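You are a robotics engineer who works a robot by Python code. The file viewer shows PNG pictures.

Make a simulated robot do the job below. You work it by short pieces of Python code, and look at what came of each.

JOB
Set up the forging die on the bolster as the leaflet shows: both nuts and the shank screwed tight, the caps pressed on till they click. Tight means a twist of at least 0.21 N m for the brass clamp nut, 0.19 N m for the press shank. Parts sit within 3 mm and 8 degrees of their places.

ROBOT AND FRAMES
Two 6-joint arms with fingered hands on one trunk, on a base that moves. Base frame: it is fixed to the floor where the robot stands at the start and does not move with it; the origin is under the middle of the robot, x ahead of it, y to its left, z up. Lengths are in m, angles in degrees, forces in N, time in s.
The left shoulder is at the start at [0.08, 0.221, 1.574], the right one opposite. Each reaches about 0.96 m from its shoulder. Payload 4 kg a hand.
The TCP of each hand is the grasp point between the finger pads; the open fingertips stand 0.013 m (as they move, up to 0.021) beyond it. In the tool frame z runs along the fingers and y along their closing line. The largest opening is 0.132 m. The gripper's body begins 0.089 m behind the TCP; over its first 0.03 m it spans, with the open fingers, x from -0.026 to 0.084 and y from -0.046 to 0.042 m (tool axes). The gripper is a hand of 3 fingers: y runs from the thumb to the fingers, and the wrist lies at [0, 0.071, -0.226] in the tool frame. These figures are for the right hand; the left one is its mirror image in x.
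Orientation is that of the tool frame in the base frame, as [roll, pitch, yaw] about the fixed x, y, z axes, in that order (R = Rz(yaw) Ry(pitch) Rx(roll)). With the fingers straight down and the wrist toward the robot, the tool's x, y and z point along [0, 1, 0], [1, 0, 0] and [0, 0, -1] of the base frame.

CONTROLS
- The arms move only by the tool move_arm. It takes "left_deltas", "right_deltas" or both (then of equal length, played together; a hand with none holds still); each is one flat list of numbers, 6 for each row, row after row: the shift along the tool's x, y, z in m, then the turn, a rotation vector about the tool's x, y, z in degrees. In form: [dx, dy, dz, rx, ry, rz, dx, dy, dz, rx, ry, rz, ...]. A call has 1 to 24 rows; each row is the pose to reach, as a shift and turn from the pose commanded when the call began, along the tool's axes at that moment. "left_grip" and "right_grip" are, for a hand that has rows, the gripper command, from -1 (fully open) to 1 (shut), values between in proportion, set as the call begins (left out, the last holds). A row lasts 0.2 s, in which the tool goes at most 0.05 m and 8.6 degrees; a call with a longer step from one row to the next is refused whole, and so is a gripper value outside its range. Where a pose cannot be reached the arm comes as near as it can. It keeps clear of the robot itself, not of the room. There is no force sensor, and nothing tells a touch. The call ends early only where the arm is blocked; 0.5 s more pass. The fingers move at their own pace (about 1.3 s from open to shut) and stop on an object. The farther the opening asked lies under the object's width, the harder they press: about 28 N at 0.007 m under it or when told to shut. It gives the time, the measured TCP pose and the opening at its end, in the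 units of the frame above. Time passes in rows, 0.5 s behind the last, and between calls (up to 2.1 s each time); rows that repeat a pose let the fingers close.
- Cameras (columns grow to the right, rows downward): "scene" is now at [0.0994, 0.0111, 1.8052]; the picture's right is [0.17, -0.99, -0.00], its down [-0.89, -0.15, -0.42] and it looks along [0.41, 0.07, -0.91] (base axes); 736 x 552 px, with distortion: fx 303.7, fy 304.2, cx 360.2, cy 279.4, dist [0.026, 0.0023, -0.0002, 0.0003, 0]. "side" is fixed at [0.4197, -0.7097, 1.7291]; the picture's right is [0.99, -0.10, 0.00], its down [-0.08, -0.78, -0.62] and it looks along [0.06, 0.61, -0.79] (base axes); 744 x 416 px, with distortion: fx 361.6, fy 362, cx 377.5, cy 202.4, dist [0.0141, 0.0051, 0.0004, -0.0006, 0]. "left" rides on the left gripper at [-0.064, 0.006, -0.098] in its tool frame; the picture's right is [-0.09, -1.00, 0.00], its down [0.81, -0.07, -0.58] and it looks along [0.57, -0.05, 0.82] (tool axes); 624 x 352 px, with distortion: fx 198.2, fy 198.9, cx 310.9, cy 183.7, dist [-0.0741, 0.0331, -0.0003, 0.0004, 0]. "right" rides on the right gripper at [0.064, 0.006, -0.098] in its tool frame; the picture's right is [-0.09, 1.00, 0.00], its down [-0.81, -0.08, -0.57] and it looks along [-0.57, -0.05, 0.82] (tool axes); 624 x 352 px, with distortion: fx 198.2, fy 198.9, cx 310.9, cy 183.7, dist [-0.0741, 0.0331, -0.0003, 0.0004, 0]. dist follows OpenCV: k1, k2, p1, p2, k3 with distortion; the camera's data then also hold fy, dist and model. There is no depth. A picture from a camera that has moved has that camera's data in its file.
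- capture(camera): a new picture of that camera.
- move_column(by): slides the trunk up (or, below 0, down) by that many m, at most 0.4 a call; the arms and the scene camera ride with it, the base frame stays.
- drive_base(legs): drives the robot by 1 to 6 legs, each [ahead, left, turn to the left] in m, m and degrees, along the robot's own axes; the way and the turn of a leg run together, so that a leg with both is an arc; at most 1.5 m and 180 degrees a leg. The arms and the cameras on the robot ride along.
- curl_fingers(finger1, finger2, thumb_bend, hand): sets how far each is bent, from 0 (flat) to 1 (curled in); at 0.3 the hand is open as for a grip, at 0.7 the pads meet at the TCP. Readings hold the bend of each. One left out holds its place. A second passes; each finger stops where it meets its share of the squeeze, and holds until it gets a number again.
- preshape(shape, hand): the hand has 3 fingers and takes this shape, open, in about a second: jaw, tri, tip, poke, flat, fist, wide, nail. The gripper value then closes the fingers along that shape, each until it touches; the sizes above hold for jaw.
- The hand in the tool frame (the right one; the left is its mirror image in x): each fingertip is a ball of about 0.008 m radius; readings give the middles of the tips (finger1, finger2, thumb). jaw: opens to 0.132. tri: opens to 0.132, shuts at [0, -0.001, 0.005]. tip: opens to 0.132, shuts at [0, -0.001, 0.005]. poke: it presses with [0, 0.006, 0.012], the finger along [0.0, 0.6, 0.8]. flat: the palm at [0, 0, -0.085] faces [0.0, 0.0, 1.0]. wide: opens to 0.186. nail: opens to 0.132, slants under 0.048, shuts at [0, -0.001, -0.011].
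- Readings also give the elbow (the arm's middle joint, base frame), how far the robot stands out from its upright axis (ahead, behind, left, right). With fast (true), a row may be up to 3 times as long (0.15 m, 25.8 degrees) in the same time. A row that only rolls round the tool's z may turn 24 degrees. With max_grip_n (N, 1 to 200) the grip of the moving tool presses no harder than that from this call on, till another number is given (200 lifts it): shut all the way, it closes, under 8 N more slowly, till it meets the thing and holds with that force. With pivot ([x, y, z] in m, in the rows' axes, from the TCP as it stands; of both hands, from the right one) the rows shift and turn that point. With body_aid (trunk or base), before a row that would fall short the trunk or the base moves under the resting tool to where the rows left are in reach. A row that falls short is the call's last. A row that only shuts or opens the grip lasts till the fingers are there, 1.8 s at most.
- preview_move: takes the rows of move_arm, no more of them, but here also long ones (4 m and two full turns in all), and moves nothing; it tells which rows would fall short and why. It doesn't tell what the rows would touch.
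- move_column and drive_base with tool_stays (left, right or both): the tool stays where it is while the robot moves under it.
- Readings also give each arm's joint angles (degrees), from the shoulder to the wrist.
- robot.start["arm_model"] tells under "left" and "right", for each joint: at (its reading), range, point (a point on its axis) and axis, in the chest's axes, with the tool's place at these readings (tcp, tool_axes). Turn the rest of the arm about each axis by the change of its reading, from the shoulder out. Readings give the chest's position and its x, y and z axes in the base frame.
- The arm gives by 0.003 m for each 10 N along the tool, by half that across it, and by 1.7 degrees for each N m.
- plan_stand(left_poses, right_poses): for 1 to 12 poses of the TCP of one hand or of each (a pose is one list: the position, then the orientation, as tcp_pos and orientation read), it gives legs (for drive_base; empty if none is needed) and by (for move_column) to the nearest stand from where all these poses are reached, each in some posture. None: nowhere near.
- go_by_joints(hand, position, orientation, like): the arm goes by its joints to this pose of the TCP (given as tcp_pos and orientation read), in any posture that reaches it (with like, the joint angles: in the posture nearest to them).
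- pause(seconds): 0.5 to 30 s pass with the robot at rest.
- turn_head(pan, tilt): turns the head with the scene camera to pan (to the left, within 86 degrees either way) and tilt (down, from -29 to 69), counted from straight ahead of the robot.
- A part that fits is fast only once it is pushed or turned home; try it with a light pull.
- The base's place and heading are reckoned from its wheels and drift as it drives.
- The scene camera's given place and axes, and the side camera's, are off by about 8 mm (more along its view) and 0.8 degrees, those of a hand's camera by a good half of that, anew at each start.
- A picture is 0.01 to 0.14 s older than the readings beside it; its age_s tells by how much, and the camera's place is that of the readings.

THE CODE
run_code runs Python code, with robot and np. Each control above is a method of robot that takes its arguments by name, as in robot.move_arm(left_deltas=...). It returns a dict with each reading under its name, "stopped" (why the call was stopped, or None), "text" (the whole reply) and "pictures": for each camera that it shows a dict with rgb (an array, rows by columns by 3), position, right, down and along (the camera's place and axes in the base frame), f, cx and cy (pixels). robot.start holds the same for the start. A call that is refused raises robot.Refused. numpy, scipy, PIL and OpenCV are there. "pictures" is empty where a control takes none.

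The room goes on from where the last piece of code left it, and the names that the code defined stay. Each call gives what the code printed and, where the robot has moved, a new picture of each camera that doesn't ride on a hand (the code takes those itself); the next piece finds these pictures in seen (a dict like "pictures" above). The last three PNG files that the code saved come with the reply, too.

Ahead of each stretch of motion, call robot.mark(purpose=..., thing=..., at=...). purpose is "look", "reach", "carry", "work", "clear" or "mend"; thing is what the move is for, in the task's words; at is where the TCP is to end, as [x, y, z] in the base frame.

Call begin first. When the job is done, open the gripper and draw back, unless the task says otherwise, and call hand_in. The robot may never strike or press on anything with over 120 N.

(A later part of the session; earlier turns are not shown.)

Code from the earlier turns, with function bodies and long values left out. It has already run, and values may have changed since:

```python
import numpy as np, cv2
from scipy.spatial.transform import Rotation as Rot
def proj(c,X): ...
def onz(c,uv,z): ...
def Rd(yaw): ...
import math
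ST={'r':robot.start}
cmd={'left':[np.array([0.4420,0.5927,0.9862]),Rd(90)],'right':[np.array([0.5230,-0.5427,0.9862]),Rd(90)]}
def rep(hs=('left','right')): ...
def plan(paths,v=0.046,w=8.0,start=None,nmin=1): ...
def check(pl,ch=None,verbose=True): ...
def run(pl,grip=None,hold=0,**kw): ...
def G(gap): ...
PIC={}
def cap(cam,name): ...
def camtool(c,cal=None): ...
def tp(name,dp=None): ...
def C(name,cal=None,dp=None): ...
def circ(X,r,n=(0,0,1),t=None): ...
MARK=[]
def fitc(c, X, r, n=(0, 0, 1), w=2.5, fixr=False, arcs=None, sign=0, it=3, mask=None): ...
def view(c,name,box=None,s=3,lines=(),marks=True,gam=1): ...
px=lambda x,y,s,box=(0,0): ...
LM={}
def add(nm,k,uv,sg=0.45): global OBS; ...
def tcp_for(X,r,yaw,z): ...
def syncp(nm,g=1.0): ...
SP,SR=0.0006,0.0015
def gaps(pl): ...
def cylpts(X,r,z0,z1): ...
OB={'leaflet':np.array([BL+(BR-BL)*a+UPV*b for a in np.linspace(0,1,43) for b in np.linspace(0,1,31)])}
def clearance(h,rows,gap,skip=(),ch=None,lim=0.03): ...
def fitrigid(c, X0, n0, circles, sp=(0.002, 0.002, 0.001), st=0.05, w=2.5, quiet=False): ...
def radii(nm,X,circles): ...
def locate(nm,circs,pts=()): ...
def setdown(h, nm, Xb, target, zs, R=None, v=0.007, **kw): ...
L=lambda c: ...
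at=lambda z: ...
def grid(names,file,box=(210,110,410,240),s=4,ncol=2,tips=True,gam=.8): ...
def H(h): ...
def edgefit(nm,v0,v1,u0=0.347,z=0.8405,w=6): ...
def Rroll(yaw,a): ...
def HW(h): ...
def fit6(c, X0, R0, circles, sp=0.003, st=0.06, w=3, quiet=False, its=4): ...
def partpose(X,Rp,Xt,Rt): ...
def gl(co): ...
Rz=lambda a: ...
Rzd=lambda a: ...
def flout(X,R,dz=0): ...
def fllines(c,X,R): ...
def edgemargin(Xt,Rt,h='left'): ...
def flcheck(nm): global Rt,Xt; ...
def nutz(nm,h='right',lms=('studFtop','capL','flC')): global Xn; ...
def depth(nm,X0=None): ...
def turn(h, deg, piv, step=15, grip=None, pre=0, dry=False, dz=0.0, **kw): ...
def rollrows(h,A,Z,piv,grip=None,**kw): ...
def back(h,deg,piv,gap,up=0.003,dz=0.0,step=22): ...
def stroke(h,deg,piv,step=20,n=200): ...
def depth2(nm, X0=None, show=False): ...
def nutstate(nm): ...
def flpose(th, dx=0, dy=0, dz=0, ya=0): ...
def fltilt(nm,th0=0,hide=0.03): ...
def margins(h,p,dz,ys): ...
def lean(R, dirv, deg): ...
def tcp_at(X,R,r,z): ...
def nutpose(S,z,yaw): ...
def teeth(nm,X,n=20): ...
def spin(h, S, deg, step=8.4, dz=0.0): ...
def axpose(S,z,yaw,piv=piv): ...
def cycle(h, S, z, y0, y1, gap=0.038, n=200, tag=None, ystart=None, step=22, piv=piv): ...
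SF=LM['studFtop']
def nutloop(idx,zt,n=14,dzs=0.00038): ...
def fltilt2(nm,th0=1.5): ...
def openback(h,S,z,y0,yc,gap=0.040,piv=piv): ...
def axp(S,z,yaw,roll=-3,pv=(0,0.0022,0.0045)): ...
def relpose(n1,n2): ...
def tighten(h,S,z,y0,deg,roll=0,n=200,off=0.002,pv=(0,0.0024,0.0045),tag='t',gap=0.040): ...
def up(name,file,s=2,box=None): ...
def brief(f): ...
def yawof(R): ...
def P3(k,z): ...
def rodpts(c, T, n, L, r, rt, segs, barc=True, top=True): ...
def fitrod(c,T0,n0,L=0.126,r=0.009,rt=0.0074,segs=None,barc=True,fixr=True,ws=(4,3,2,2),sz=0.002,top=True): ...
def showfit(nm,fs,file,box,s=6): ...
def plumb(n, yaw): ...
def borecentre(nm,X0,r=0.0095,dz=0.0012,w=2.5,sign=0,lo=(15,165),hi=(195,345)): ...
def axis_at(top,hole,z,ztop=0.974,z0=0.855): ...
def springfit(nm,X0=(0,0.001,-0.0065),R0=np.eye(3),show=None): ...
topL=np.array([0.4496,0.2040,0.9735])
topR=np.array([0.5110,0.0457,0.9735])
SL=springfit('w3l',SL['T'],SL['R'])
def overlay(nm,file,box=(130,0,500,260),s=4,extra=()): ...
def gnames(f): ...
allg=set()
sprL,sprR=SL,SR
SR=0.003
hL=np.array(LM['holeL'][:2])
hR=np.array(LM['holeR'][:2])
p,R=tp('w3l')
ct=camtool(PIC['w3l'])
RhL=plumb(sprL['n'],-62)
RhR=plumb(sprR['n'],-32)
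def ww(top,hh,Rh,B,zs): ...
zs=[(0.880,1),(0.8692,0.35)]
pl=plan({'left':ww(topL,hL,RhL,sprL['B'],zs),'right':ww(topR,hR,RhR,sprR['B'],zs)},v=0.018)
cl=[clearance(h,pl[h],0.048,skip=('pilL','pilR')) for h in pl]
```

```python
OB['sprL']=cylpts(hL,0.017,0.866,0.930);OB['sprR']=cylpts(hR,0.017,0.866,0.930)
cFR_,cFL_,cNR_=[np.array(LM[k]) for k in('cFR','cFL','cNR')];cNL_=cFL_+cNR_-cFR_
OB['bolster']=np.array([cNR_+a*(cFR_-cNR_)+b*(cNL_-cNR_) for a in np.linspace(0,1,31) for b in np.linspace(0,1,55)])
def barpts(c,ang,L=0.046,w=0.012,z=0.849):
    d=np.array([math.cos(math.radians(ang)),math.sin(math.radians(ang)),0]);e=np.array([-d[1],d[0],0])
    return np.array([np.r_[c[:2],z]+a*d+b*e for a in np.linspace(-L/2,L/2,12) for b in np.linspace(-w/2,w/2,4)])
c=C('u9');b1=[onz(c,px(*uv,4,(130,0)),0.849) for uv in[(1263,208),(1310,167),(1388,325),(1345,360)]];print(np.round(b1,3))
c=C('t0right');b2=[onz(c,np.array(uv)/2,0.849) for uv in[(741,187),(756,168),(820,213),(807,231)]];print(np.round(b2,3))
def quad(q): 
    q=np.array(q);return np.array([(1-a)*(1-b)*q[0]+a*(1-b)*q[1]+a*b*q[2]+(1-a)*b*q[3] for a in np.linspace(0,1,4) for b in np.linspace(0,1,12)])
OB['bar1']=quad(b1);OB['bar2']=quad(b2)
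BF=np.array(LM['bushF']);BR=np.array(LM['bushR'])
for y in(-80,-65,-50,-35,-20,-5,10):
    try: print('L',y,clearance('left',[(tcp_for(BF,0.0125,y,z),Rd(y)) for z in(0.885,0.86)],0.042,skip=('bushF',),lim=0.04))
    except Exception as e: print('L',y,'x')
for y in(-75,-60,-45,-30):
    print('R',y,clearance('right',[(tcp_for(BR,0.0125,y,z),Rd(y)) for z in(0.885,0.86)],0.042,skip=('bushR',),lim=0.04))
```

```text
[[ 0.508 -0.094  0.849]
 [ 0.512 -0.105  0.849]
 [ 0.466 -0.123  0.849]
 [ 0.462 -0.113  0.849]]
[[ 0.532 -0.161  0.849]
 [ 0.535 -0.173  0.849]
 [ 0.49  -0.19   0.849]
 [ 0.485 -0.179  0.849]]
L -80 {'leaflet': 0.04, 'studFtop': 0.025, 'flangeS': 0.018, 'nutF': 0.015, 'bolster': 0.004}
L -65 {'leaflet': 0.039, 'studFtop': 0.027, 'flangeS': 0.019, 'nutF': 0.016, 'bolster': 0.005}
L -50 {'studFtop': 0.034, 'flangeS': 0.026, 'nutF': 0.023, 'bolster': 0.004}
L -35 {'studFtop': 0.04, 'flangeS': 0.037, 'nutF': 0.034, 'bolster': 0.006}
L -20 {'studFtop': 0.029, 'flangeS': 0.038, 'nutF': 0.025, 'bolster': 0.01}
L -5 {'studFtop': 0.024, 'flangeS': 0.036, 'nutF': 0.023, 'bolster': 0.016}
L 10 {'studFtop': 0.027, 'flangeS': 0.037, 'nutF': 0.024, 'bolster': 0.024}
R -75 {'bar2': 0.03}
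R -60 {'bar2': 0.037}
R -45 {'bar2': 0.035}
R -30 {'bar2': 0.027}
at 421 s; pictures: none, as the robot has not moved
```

```python
pL_,RL_=cmd['left'];pR_,RR_=cmd['right']
hl=tcp_for(BF,0.0125,-15,0.886);hr=tcp_for(BR,0.0125,-55,0.886)
pl=plan({'left':[(pL_+[0,0,0.075],RL_,0.015,0.8),(hl+[-0.02,0.025,0.085],-22,0.05,1),(hl+[0,0,0.02],-15,0.01,1),(hl,-15,0,0.5)],
         'right':[(pR_+[0,0,0.028],RR_,0.01,0.6),(pR_+[0,0,0.035]+0.05*RR_[:,0],RR_,0.03,1),(hr+[0.005,0.02,0.03],-55,0.02,1),(hr,-55,0,0.5)]},v=0.04)
ok=check(pl);g=gaps(pl);cl=[clearance(h,pl[h],0.048) for h in pl];print(ok,g,cl)
assert ok and g>0.15 and all(v>0.0035 for c_ in cl for v in c_.values())
robot.mark(purpose='reach',thing='brass bush',at=list(map(float,hl-[0,0,0.026])))
run(pl);rep()
cap('right','x0r');cap('left','x0l')
grid(['x0l','x0r'],'a.png',box=(230,90,400,240),s=5,ncol=2)
```

```text
left 11 rows; margins [27, 23, 22, 23, 21, 19, 17, 16, 18, 20, 22] max jump 10 end q [-16.  25.   0.  69. -40. -93. -92.] elbow z min 1.072
right 11 rows; margins [22, 23, 26, 26, 27, 27, 28, 29, 31, 34, 35] max jump 5 end q [  6.   5.   0.  97.  27. -71. 137.] elbow z min 1.079
True 0.169 [{'bushF': 0.015, 'pilL': 0.007, 'sprL': 0.008, 'bolster': 0.022}, {'bushR': 0.015, 'pilR': 0.013, 'sprR': 0.007}]
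left t 424.3 pos [0.613  0.1421 0.8862] err mm [ 0.1 -1.   0.2] rot [-0.04  0.22  0.  ] gap 0.0479 q [-16.0, 24.3, 0.0, 70.4, -40.1, -94.2, -92.3] chest z 1.449 stopped None
right t 424.3 pos [ 0.5469 -0.2242  0.8849] err mm [ 0.2  0.4 -1.1] rot [ 0.06 -0.08  0.2 ] gap 0.0485 q [6.2, 4.2, 0.0, 97.7, 26.6, -71.5, 137.0] chest z 1.449 stopped None
at 424 s; pictures: scene, side, a.png
```

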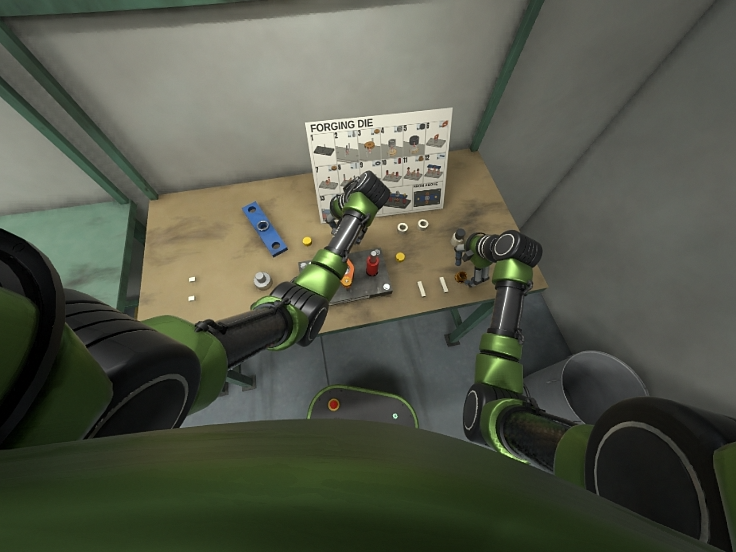

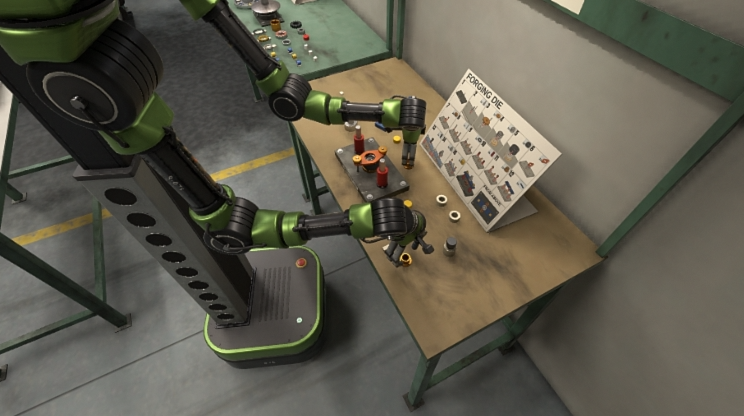

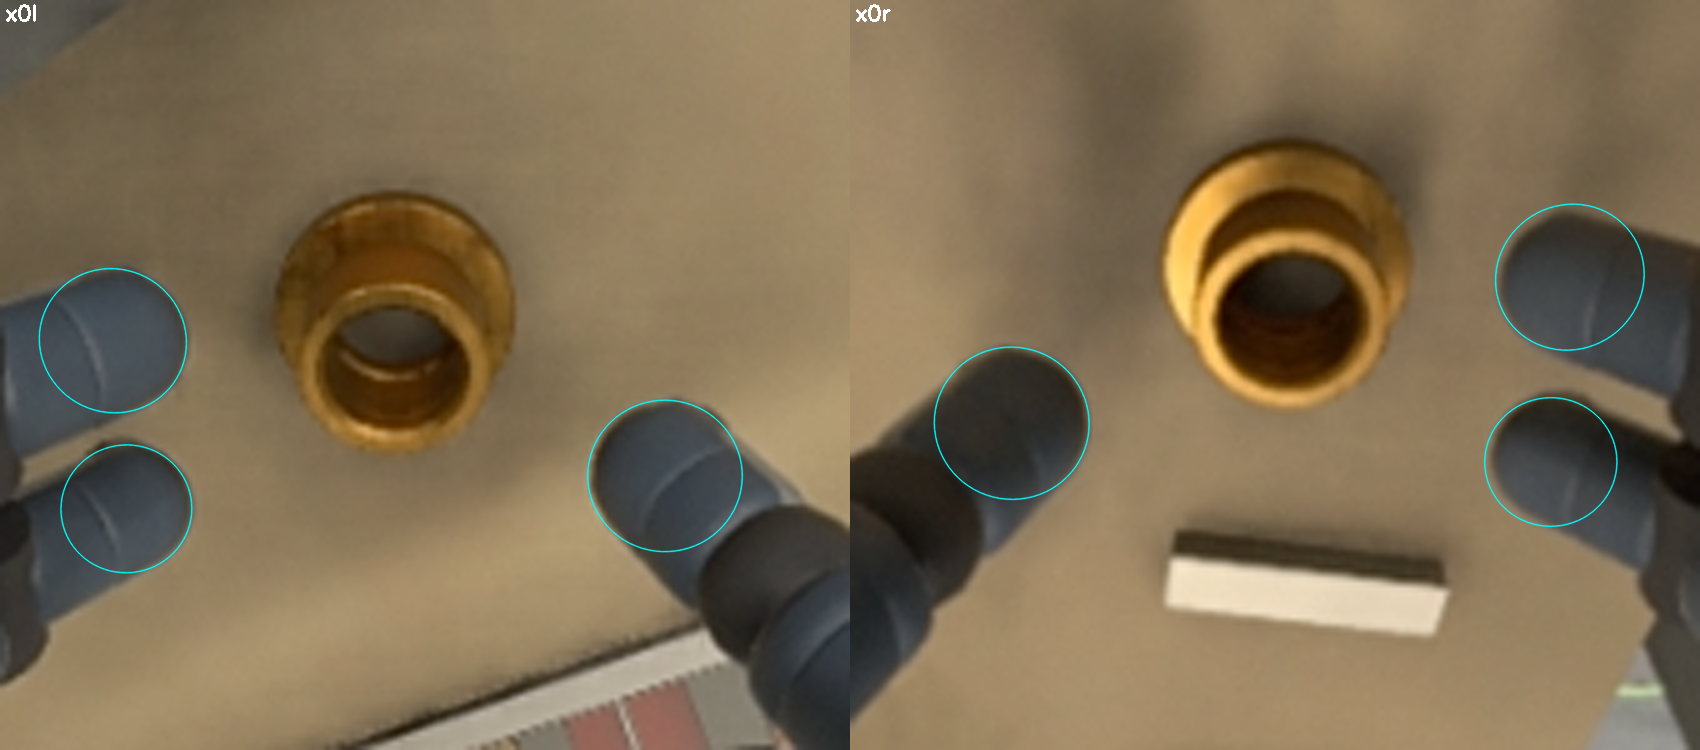

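```python
BM={}
for nm,uv in(('x0l',(309,163.5)),('x0r',(318,153.5))):
    c=C(nm);p,R=tp(nm);MARK.clear()
    X=onz(c,uv,0.8627)
    fo=fitc(c,X,0.0128,w=2.5,arcs=[(20,160),(235,305)]);fi=fitc(c,fo['X'],0.0098,w=1.5)
    fb=fitc(c,np.r_[fo['X'][:2],0.8415],0.018,w=3,arcs=[(175,5)])
    print(nm,fo['X'].round(4),round(fo['r'],4),round(fo['med'],2),fi['X'].round(4),round(fi['r'],4),'foot',fb['X'].round(4),round(fb['r'],4),'in hand',(R.T@(fo['X']-p)*1e3).round(1),(R.T@(fb['X']-p)*1e3).round(1))
    BM[nm]=(fo,fb)
    view(c,nm+'.png',box=(275,110,355,190),s=10,gam=0.8,lines=[proj(c,circ(np.r_[fb['X'][:2],0.845],fo['r']))]);MARK.clear()
```

```text
x0l [0.6114 0.1422 0.8627] 0.0111 0.2 [0.6114 0.1422 0.8627] 0.011 foot [0.614  0.1415 0.8415] 0.0182 in hand [-1.7 -0.1 23.6] [ 1.1 -0.1 44.8]
x0r [ 0.5467 -0.2262  0.8627] 0.0114 0.24 [ 0.546  -0.2251  0.8627] 0.0103 foot [ 0.5446 -0.2233  0.8415] 0.0186 in hand [ 1.9  0.9 22.7] [-1.6  1.  43.9]
at 424 s; pictures: x0l.png, x0r.png
```

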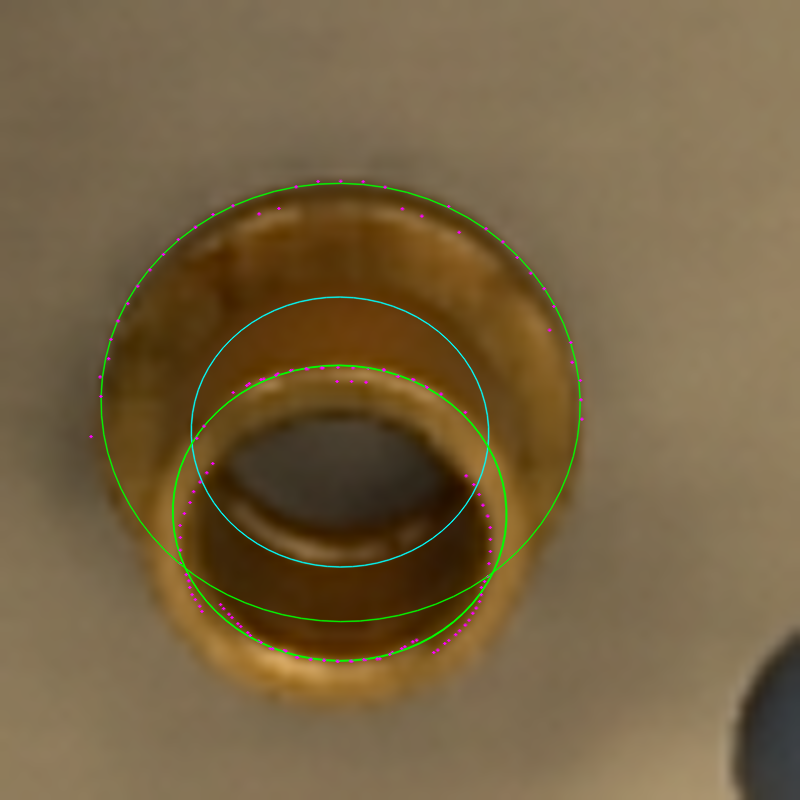

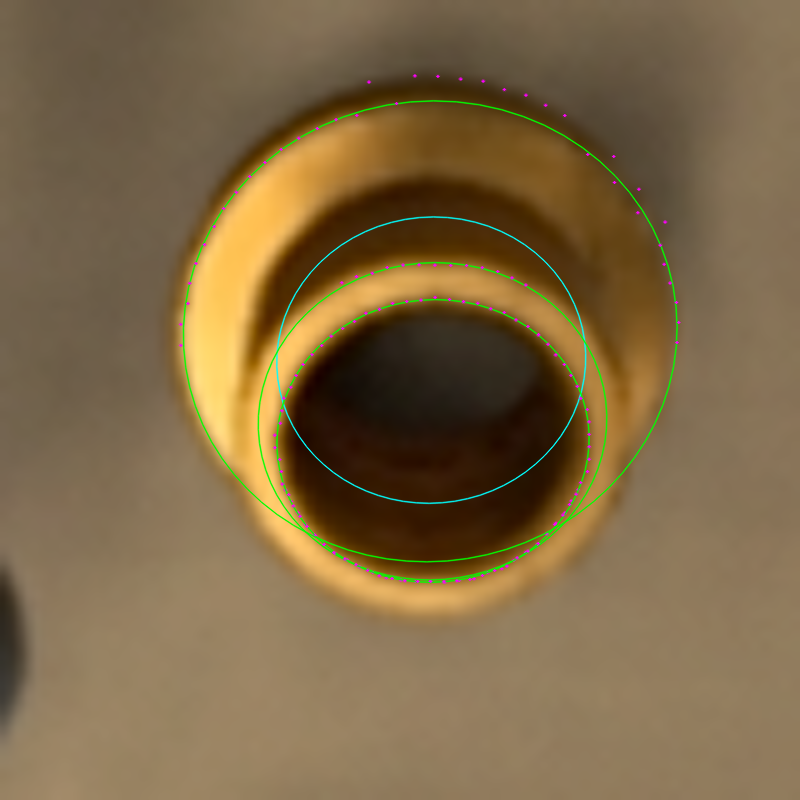

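```python
bx=(275,110)
for nm,t,b,xl,xr,ft,fl_,fr in(('x0l',(338,365),(345,708),(150,535),(530,540),(340,182),(100,400),(582,405)),('x0r',(434,262),(428,620),(235,440),(630,435),(434,77),(170,320),(683,315))):
    c=C(nm);p,R=tp(nm)
    for z in(0.8627,0.8605,0.859):
        A=[onz(c,px(*u,10,bx),z) for u in(t,b,xl,xr)]
        print(nm,z,'top centre',(R.T@((A[0]+A[1])/2-p)*1e3).round(1),(R.T@((A[2]+A[3])/2-p)*1e3).round(1),'r',np.linalg.norm(A[0]-A[1])/2,np.linalg.norm(A[2]-A[3])/2)
    A=[onz(c,px(*u,10,bx),0.8425) for u in(ft,fl_,fr)];rr=np.linalg.norm(A[1]-A[2])/2;A0=onz(c,px(*ft,10,bx),0.8415)
    e=R.T@(A0-p);print('flange r',rr,'centre x',(abs(e[0])-rr)*np.sign(e[0])*1e3,'y',(R.T@((A[1]+A[2])/2-p))[1]*1e3)
```

```text
x0l 0.8627 top centre [ 0.2 -0.4 23.6] [-0.4 -0.2 23.6] r 0.013038515125555221 0.012671806020002441
x0l 0.8605 top centre [ 1.5 -0.5 25.8] [ 0.8 -0.3 25.8] r 0.013286217826052805 0.012912542065565177
x0l 0.859 top centre [ 2.3 -0.6 27.3] [ 1.7 -0.4 27.3] r 0.01345510603093748 0.013076680278448856
flange r 0.018099743198561394 centre x 1.0125008182731778 y -0.0571836874455255
x0r 0.8627 top centre [ 0.3  0.7 22.7] [ 1.3  0.9 22.7] r 0.013063254282288167 0.01300385731861881
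x0r 0.8605 top centre [-0.8  0.7 24.9] [ 0.2  0.9 24.9] r 0.013306676598548391 0.013246172824419462
x0r 0.859 top centre [-1.6  0.7 26.4] [-0.6  0.8 26.4] r 0.01347264635963489 0.01341138794201086
flange r 0.019082940686746454 centre x -0.5425049641867435 y 0.9862589242974559
at 424 s; pictures: none, as the robot has not moved
```

```python
syncp('x0l');syncp('x0r')
Bl=cmd['left'][0]+cmd['left'][1]@[0.0009,-0.0003,0.025];Br=cmd['right'][0]+cmd['right'][1]@[-0.0002,0.0009,0.025]
gl_=tcp_for(Bl,0.013,-15,0.8592);gr_=tcp_for(Br,0.013,-55,0.8592)
pl=plan({'left':[(gl_+[0,0,0.016],-15,0.004,1),(gl_,-15,0,0.8)],'right':[(gr_+[0,0,0.016],-55,0.004,1),(gr_,-55,0,0.8)]},v=0.012)
assert check(pl)
run(pl,{'left':G(0.040),'right':G(0.040)});rep()
run({h:[tuple(cmd[h])] for h in cmd},{'left':1.0,'right':1.0},max_grip_n=9);rep()
HW('left');HW('right')
cap('right','x1r');cap('left','x1l')
assert all(0.013<ST['r'][h+'_finger_gap']<0.024 for h in cmd)
robot.mark(purpose='carry',thing='brass bush',at=[float(hL[0]),float(hL[1]),0.949])
run({h:[(cmd[h][0]+[0,0,z],cmd[h][1]) for z in(0.004,0.012,0.022)] for h in cmd});rep()
cap('right','x2r');cap('left','x2l')
grid(['x1l','x1r','x2l','x2r'],'a.png',box=(240,115,390,225),s=5,ncol=2)
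```

```text
left 4 rows; margins [22, 24, 25, 25] max jump 2 end q [-16.  25.   0.  64. -40. -90. -89.] elbow z min 1.125
right 4 rows; margins [35, 36, 36, 37] max jump 1 end q [  6.   4.   0.  93.  27. -67. 135.] elbow z min 1.079
left t 425.6 pos [0.6139 0.1439 0.8591] err mm [-0.6  0.3 -0.1] rot [ 0.14 -0.24  0.  ] gap 0.0399 q [-15.8, 24.5, 0.0, 65.5, -40.2, -90.2, -89.2] chest z 1.449 stopped None
right t 425.6 pos [ 0.5484 -0.2228  0.8592] err mm [1.3 0.6 0. ] rot [ 0.08  0.06 -0.4 ] gap 0.0408 q [6.0, 4.2, 0.0, 93.5, 27.0, -67.5, 135.7] chest z 1.449 stopped None
left t 427.4 pos [0.614  0.1434 0.8595] err mm [-0.5 -0.2  0.3] rot [ 0.04 -0.22  0.  ] gap 0.0217 q [-15.8, 24.5, 0.0, 65.5, -40.1, -90.2, -89.2] chest z 1.449 stopped None
right t 427.4 pos [ 0.5482 -0.2229  0.8594] err mm [1.1 0.5 0.2] rot [ 0.08  0.06 -0.3 ] gap 0.021 q [6.0, 4.2, 0.0, 93.5, 27.0, -67.5, 135.7] chest z 1.449 stopped None
left tips above bench [12.9 13.9 15.8] y [ 18.7  18.3 -18. ] gap 0.0217
right tips above bench [13.2 13.5 14.7] y [ 18.8  17.6 -17.7] gap 0.021
left t 428.6 pos [0.6149 0.1441 0.8812] err mm [0.4 0.5 0. ] rot [ 0.14 -0.24  0.  ] gap 0.0222 q [-15.8, 24.2, 0.0, 69.7, -40.3, -93.2, -91.6] chest z 1.449 stopped None
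right t 428.6 pos [ 0.546  -0.2232  0.8809] err mm [-1.1  0.2 -0.3] rot [ 0.08  0.06 -0.3 ] gap 0.0194 q [6.0, 4.1, 0.0, 97.3, 26.4, -70.8, 137.4] chest z 1.449 stopped None
at 429 s; pictures: scene, side, a.png
```

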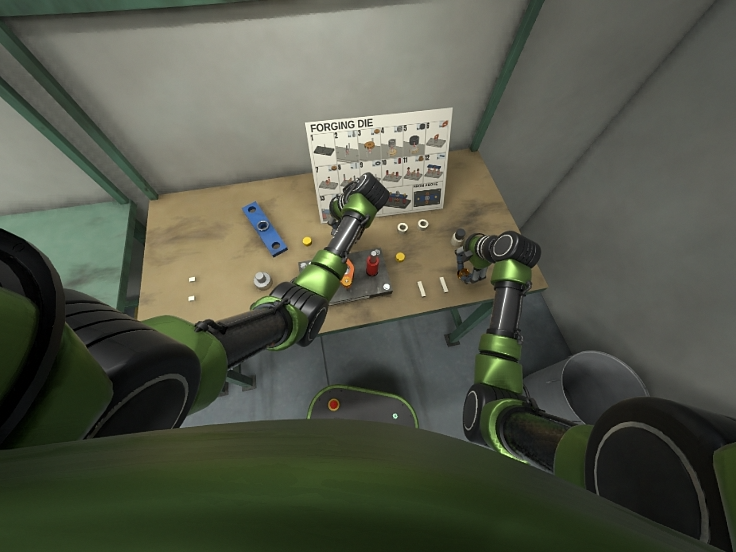

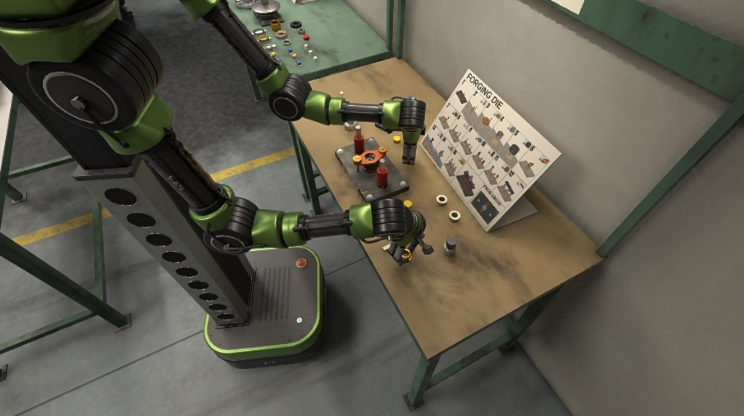

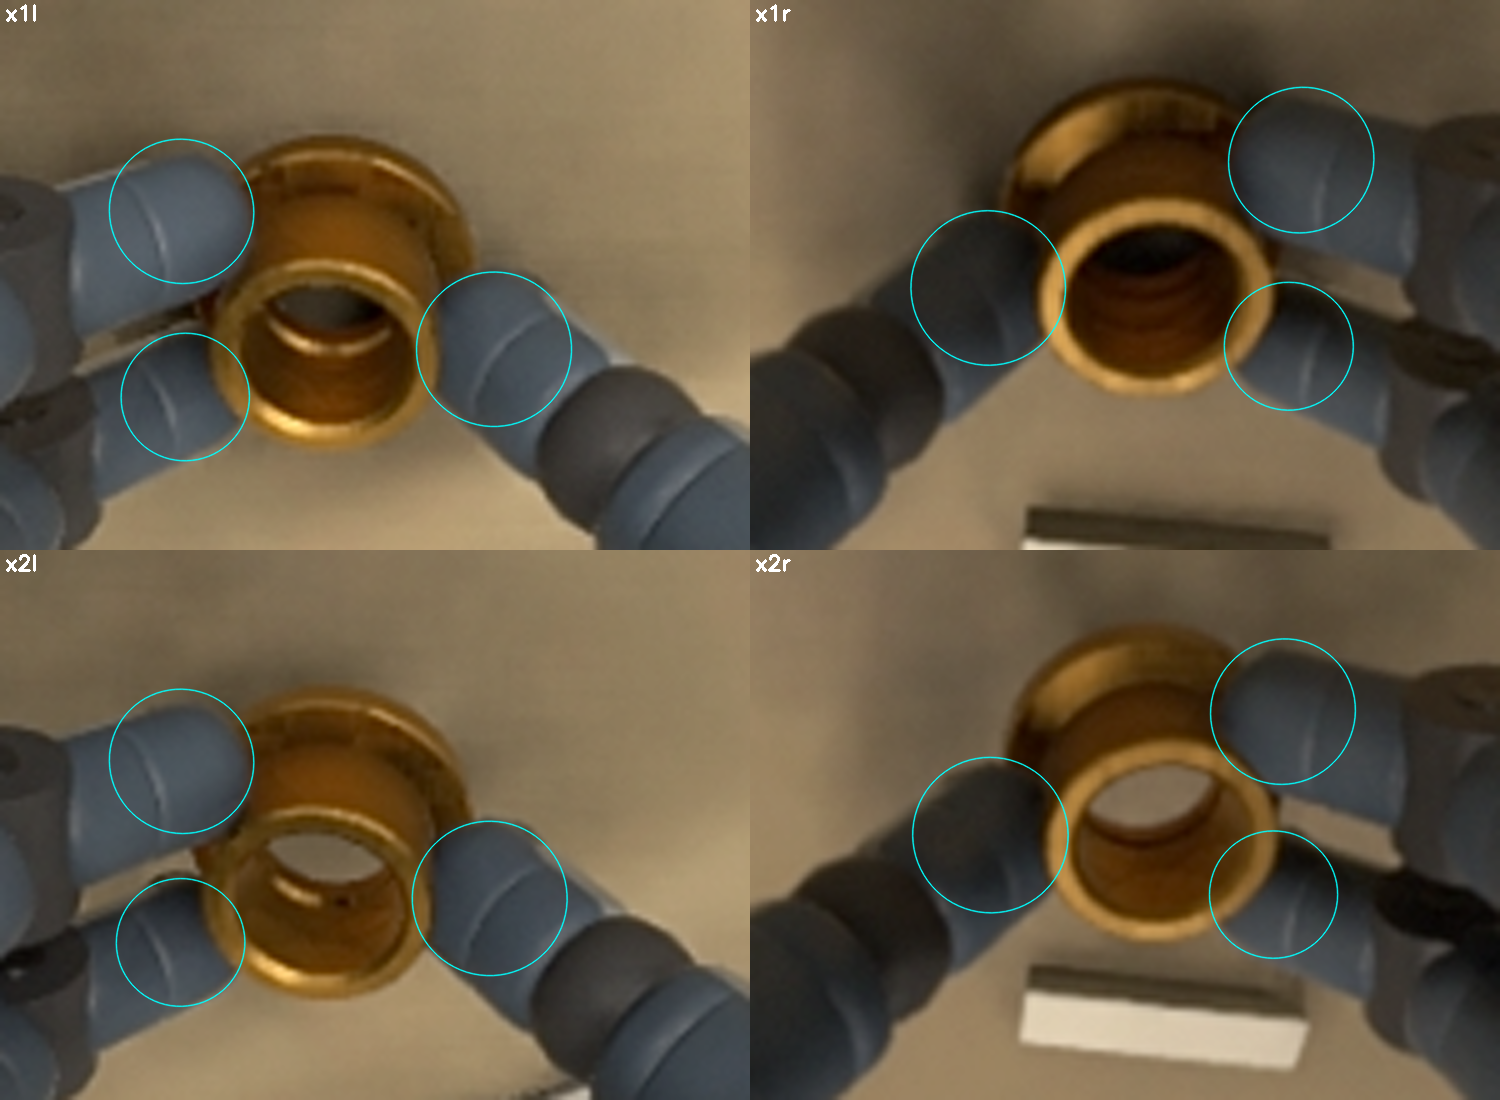

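```python
def bushfit(nm,X0=(0,0.0015,-0.0018),R0=np.eye(3),show=None,see=True,w=3):
    ct=camtool(PIC[nm]);MARK.clear()
    cs=[(np.array([0,0,0.0005]),0.0130,[(45,135)]),(np.array([0,0,0.0002]),0.0128,[(235,305)]),(np.array([0,0,0.0195]),0.0184,[(215,340)] if PIC[nm]['cam']=='left' else [(200,315)])]
    if see: cs.append((np.array([0,0,0.019]),0.0095,[(50,130)]))
    X,R=fit6(ct,np.array(X0),R0,cs,sp=[.003,.003,.0008],st=0.12,w=w,its=6,quiet=True)
    B=X+R@[0,0,0.020];print(nm,'top',(X*1e3).round(1),'foot',(B*1e3).round(1),'tilt',np.degrees(R[:2,2]).round(1))
    if show: view(ct,show,box=(265,120,360,215),s=9,gam=0.7)
    MARK.clear()
    return dict(T=X,B=B,n=R[:,2],R=R)
bushfit('x1l',see=False);bushfit('x1r',see=False)
bL=bushfit('x2l',show='a.png');bR=bushfit('x2r',show='b.png')
```

```text
x1l top [-0.1  1.7 -1.6] foot [-0.6  1.1 18.4] tilt [-1.3 -1.8]
x1r top [-0.5  1.9 -1.5] foot [-1.2  1.3 18.4] tilt [-2.  -1.7]
x2l top [ 0.7  2.4 -2.1] foot [ 0.   1.1 17.9] tilt [-1.9 -3.7]
x2r top [ 0.5  2.4 -1.5] foot [ 1.1  1.  18.4] tilt [ 1.7 -4.1]
at 429 s; pictures: a.png, b.png
```

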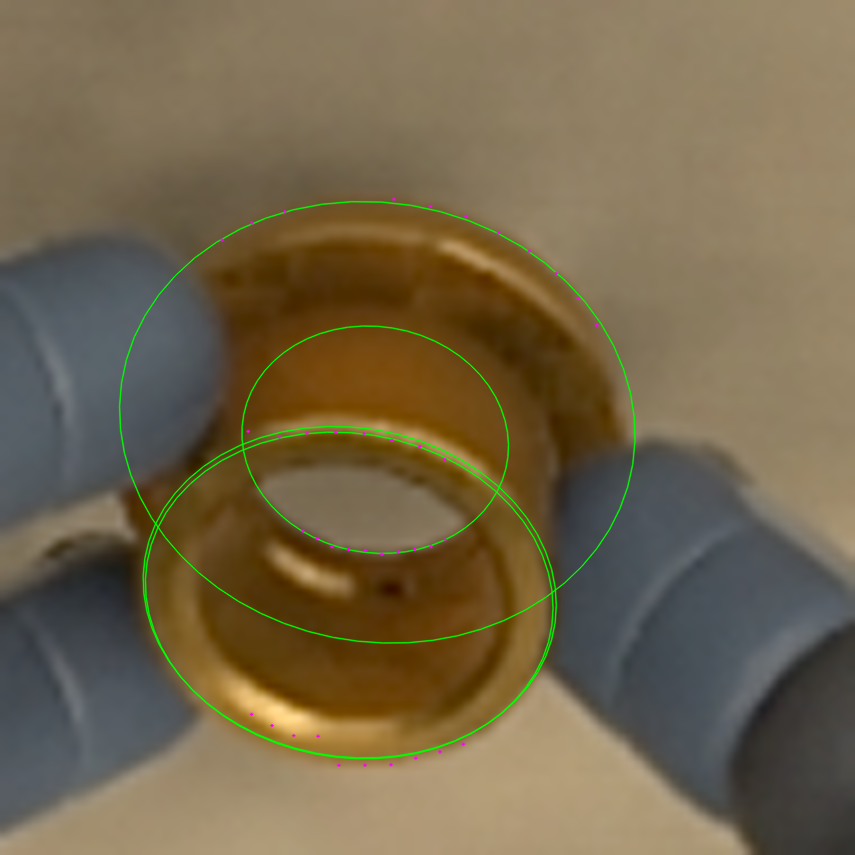

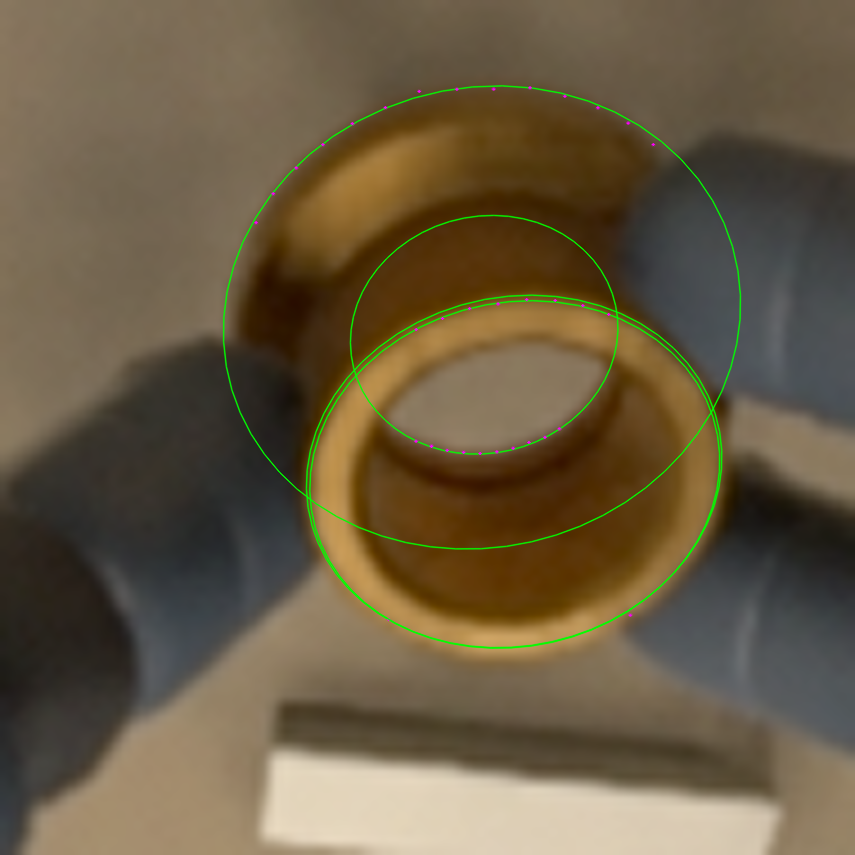

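```python
OB.pop('bushF',None);OB.pop('bushR',None)
nb=np.array([0,math.radians(-2.8),1]);Bb=np.array([0.0003,0.0011,0.0183])
RhL=plumb(nb,-62);RhR=plumb(nb,-32)
phL=topL+[0,0,0.009]-RhL@Bb;phR=topR+[0,0,0.009]-RhR@Bb
pL_,_=cmd['left'];pR_,_=cmd['right']
pl=plan({'left':[(pL_+[-0.015,0.025,0.075],-25,0.04,0.9),(phL+[0.045,0.005,0.016],plumb(nb,-55),0.03,1),(phL,RhL,0,0.55)],
         'right':[(pR_+[-0.003,0.03,0.06],-52,0.04,0.9),(phR+[0.005,-0.05,0.016],plumb(nb,-36),0.03,1),(phR,RhR,0,0.55)]},v=0.03,w=6)
ok=check(pl);g=gaps(pl);cl=[clearance(h,pl[h],0.022) for h in pl];print(ok,g,cl)
for h,top in(('left',topL),('right',topR)):
    Fq=np.array([p+R@Bb for p,R in pl[h]]);print(np.c_[np.linalg.norm(Fq[:,:2]-top[:2],axis=1),Fq[:,2]].round(3)[-7:].tolist())
assert ok and g>0.15 and all(v>0.008 for c_ in cl for v in c_.values())
run(pl);rep()
cap('right','x3r');cap('left','x3l')
bL=bushfit('x3l',bL['T'],bL['R'],see=False);bR=bushfit('x3r',bR['T'],bR['R'],see=False)
overlay('x3l','a.png',extra=[circ(np.r_[hL,0.930],0.0167),circ(topL,0.0074)]);overlay('x3r','b.png',extra=[circ(np.r_[hR,0.930],0.0167),circ(topR,0.0074)])
```

```text
left 14 rows; margins [22, 21, 20, 19, 19, 20, 20, 20, 20, 20, 21, 22, 21, 20] max jump 6 end q [  -8.   -4.    0.  127.  -21.  -91. -151.] elbow z min 1.073
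right 14 rows; margins [34, 32, 30, 28, 26, 24, 22, 21, 19, 18, 18, 18, 18, 18] max jump 4 end q [-29.  16.   0. 103.  17. -85. 154.] elbow z min 1.079
True 0.165 [{'pilL': 0.015}, {'pilR': 0.014}]
[[0.081, 0.978], [0.064, 0.987], [0.047, 0.993], [0.031, 0.993], [0.018, 0.989], [0.006, 0.984], [0.0, 0.982]]
[[0.11, 0.975], [0.083, 0.985], [0.058, 0.993], [0.038, 0.993], [0.022, 0.989], [0.007, 0.985], [0.0, 0.982]]
left t 432.5 pos [0.4495 0.2065 1.    ] err mm [-1.7  1.3 -0.7] rot [-0.  0. -0.] gap 0.0222 q [-7.5, -4.0, 0.0, 127.5, -20.5, -91.5, -151.0] chest z 1.4498 stopped None
right t 432.5 pos [0.5122 0.0472 0.9991] err mm [ 0.4 -0.3 -1.6] rot [ 0.31 -0.07 -0.5 ] gap 0.0194 q [-28.5, 15.1, 0.0, 103.9, 17.3, -85.3, 154.7] chest z 1.4498 stopped None
x3l top [ 0.6  2.8 -1.8] foot [ 2.6 -0.  17.9] tilt [ 5.5 -8.1]
x3r top [ 0.3  2.5 -1.4] foot [-0.1  0.1 18.4] tilt [-1.  -6.9]
at 432 s; pictures: scene, side, a.png, b.png
```

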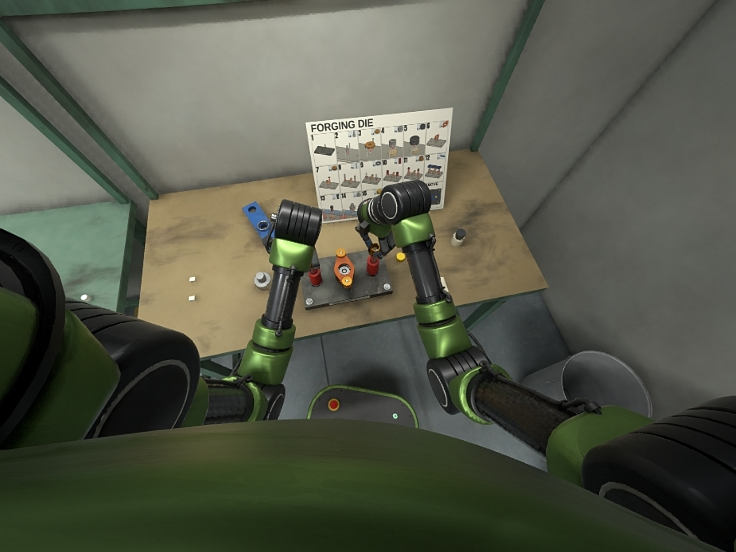

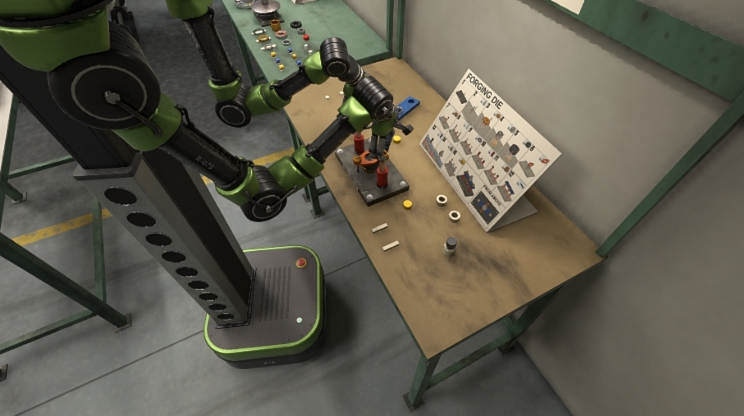

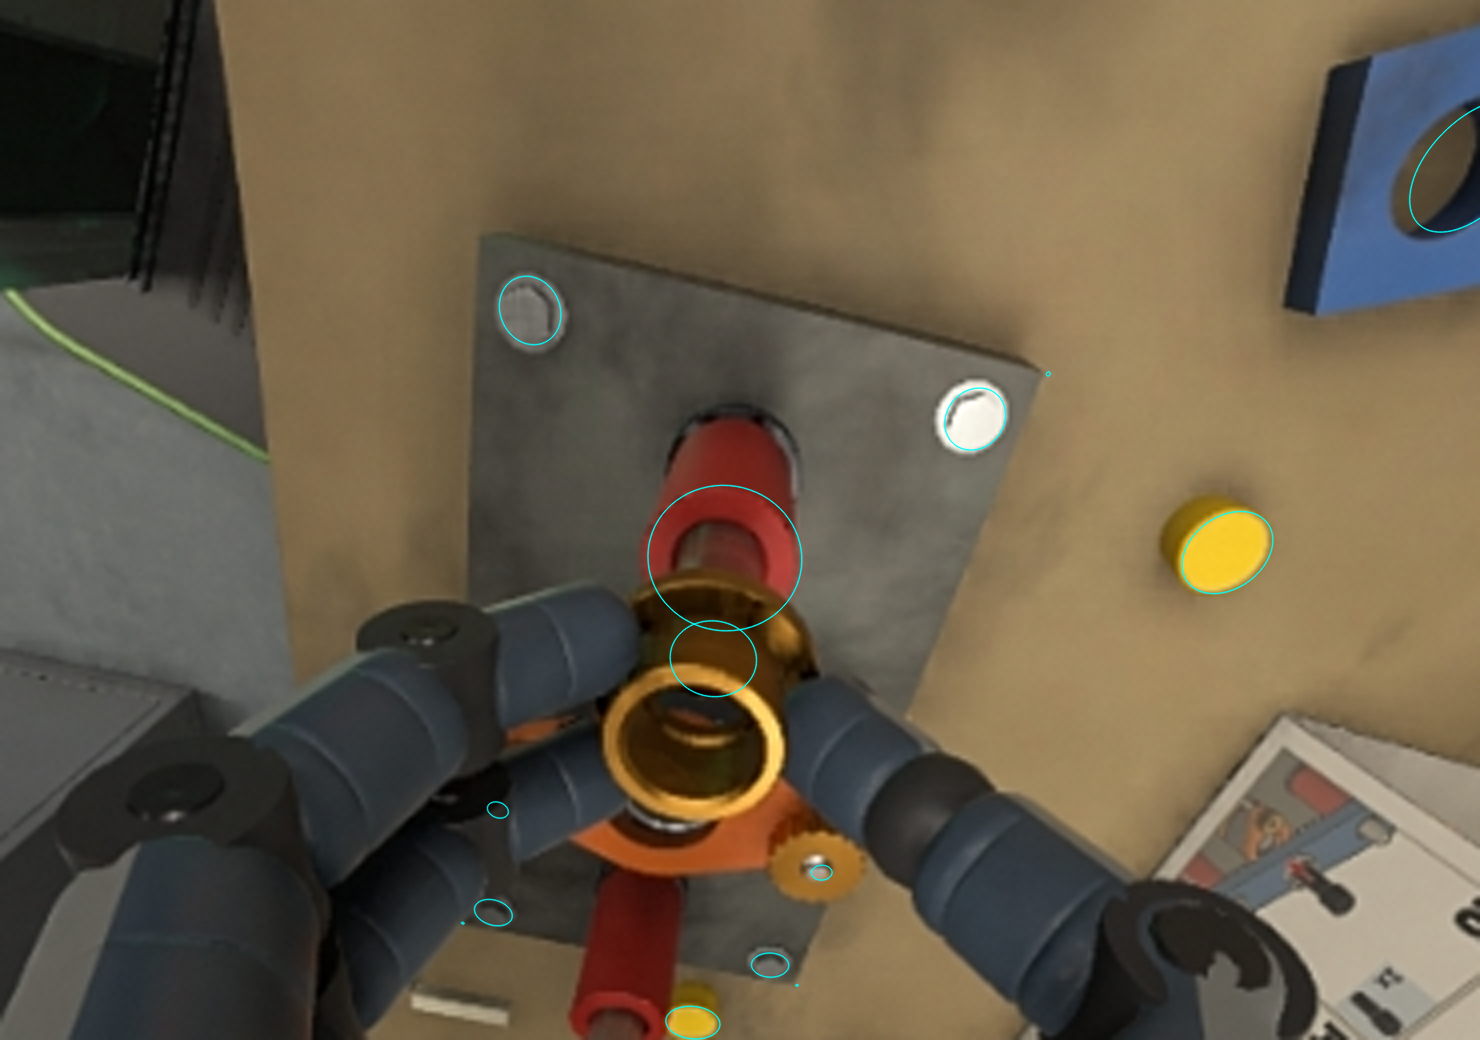

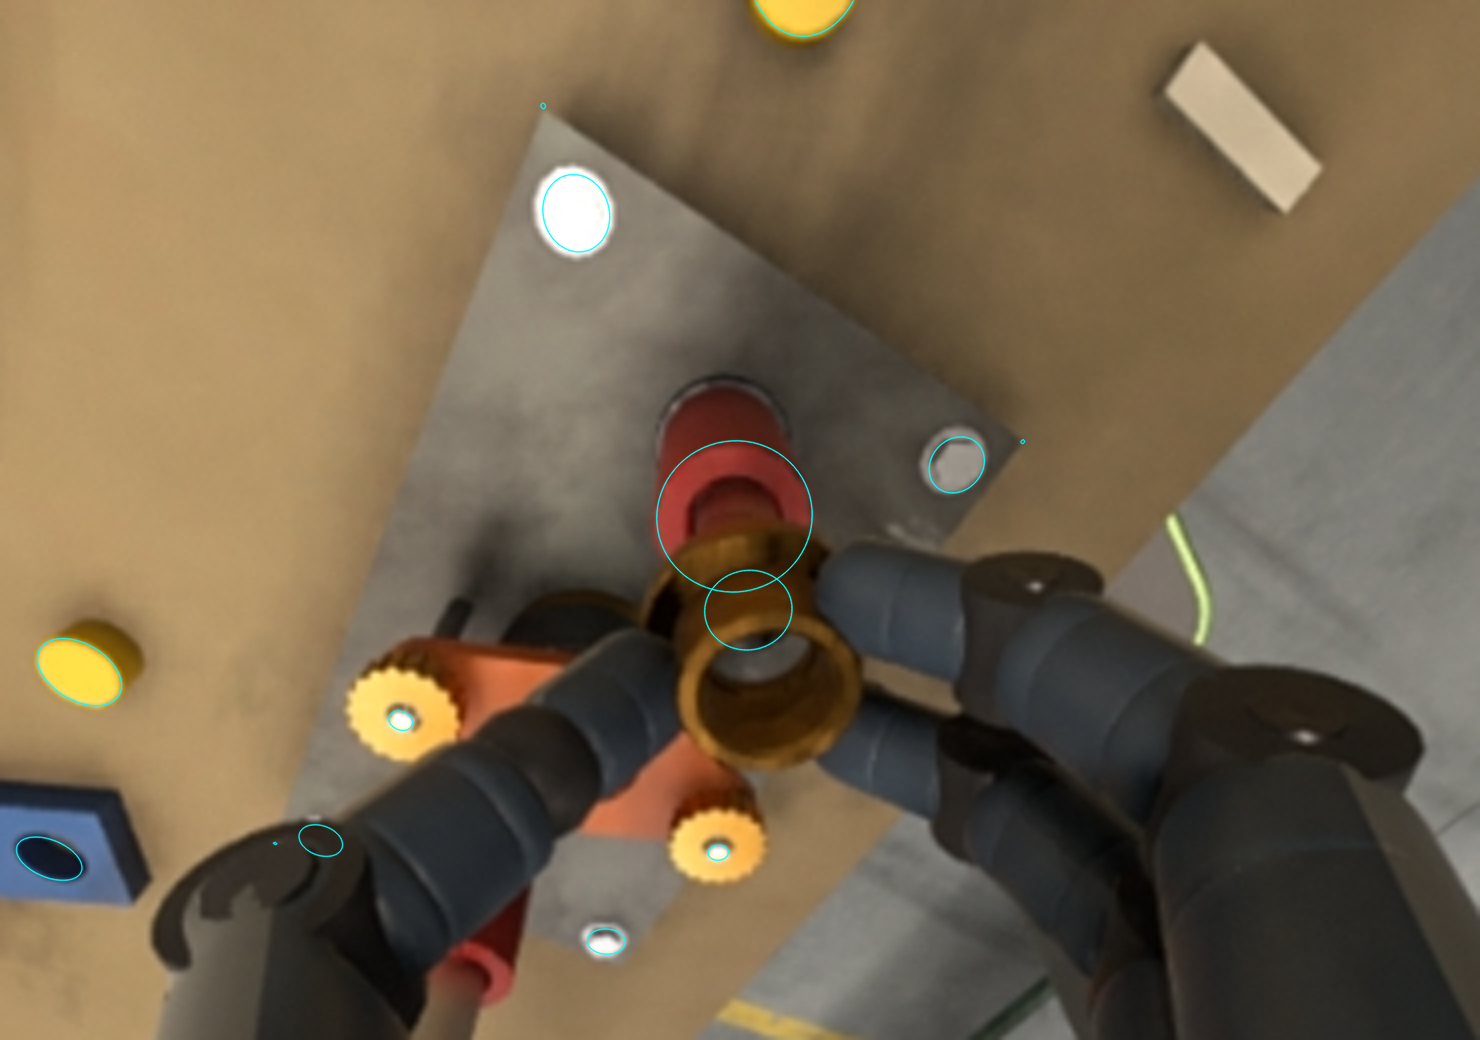

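```python
bx=(130,0)
for k,uv,sg in[('cFL',(1043,373),.4),('boltFL',(971,417),.6),('boltNL',(528,309),.6),('cFR',(795,984),.5)]: add('x3l',k,px(*uv,4,bx),sg)
for k,uv,sg in[('cFR',(543,110),.4),('cNR',(1020,443),.5)]: add('x3r',k,px(*uv,4,bx),sg)
locate('x3l',['capL','studFtop']);locate('x3r',['capL','studFtop','studNtop'])
Rt0=Rot.from_euler('x',5,degrees=True).as_matrix()
bL=bushfit('x3l',(0.0003,0.0026,-0.0018),Rt0,see=True,show='a.png',w=2.5);bR=bushfit('x3r',(0.0003,0.0026,-0.0016),Rt0,see=True,show='b.png',w=2.5)
grid(['x2l','x2r','x3l','x3r'],'c.png',box=(260,120,365,215),s=7,ncol=2,tips=False,gam=0.65)
for nm,top in(('x3l',topL),('x3r',topR)):
    p,R=tp(nm);print(nm,'pillar top in hand',(R.T@(top-p)*1e3).round(1))
```

```text
x3l capL d mm [-1.6 -0.4] r 13.33 med 0.07 n 72
x3l studFtop d mm [-0.9 -0.8] r 2.81 med 0.09 n 72
tp-cmd mm [-0.7  1.7 -1. ] [-0.03 -0.14 -0.08]
x3r capL d mm [ 0.4 -0.4] r 13.38 med 0.13 n 72
x3r studFtop d mm [ 0.1 -0.3] r 2.88 med 0.17 n 72
x3r studNtop d mm [ 0.2 -0.4] r 2.91 med 0.08 n 72
tp-cmd mm [ 0.1 -0.9 -0.5] [ 0.25 -0.02 -0.39]
x3l top [ 0.7  3.1 -1.6] foot [ 2.3  1.1 18.3] tilt [ 4.4 -5.6]
x3r top [ 0.7  2.6 -1.8] foot [ 1.3  1.  18.1] tilt [ 1.8 -4.6]
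x3l pillar top in hand [ 2.1  0.9 26.3]
x3r pillar top in hand [-0.2  0.1 26.8]
at 432 s; pictures: a.png, b.png, c.png
```

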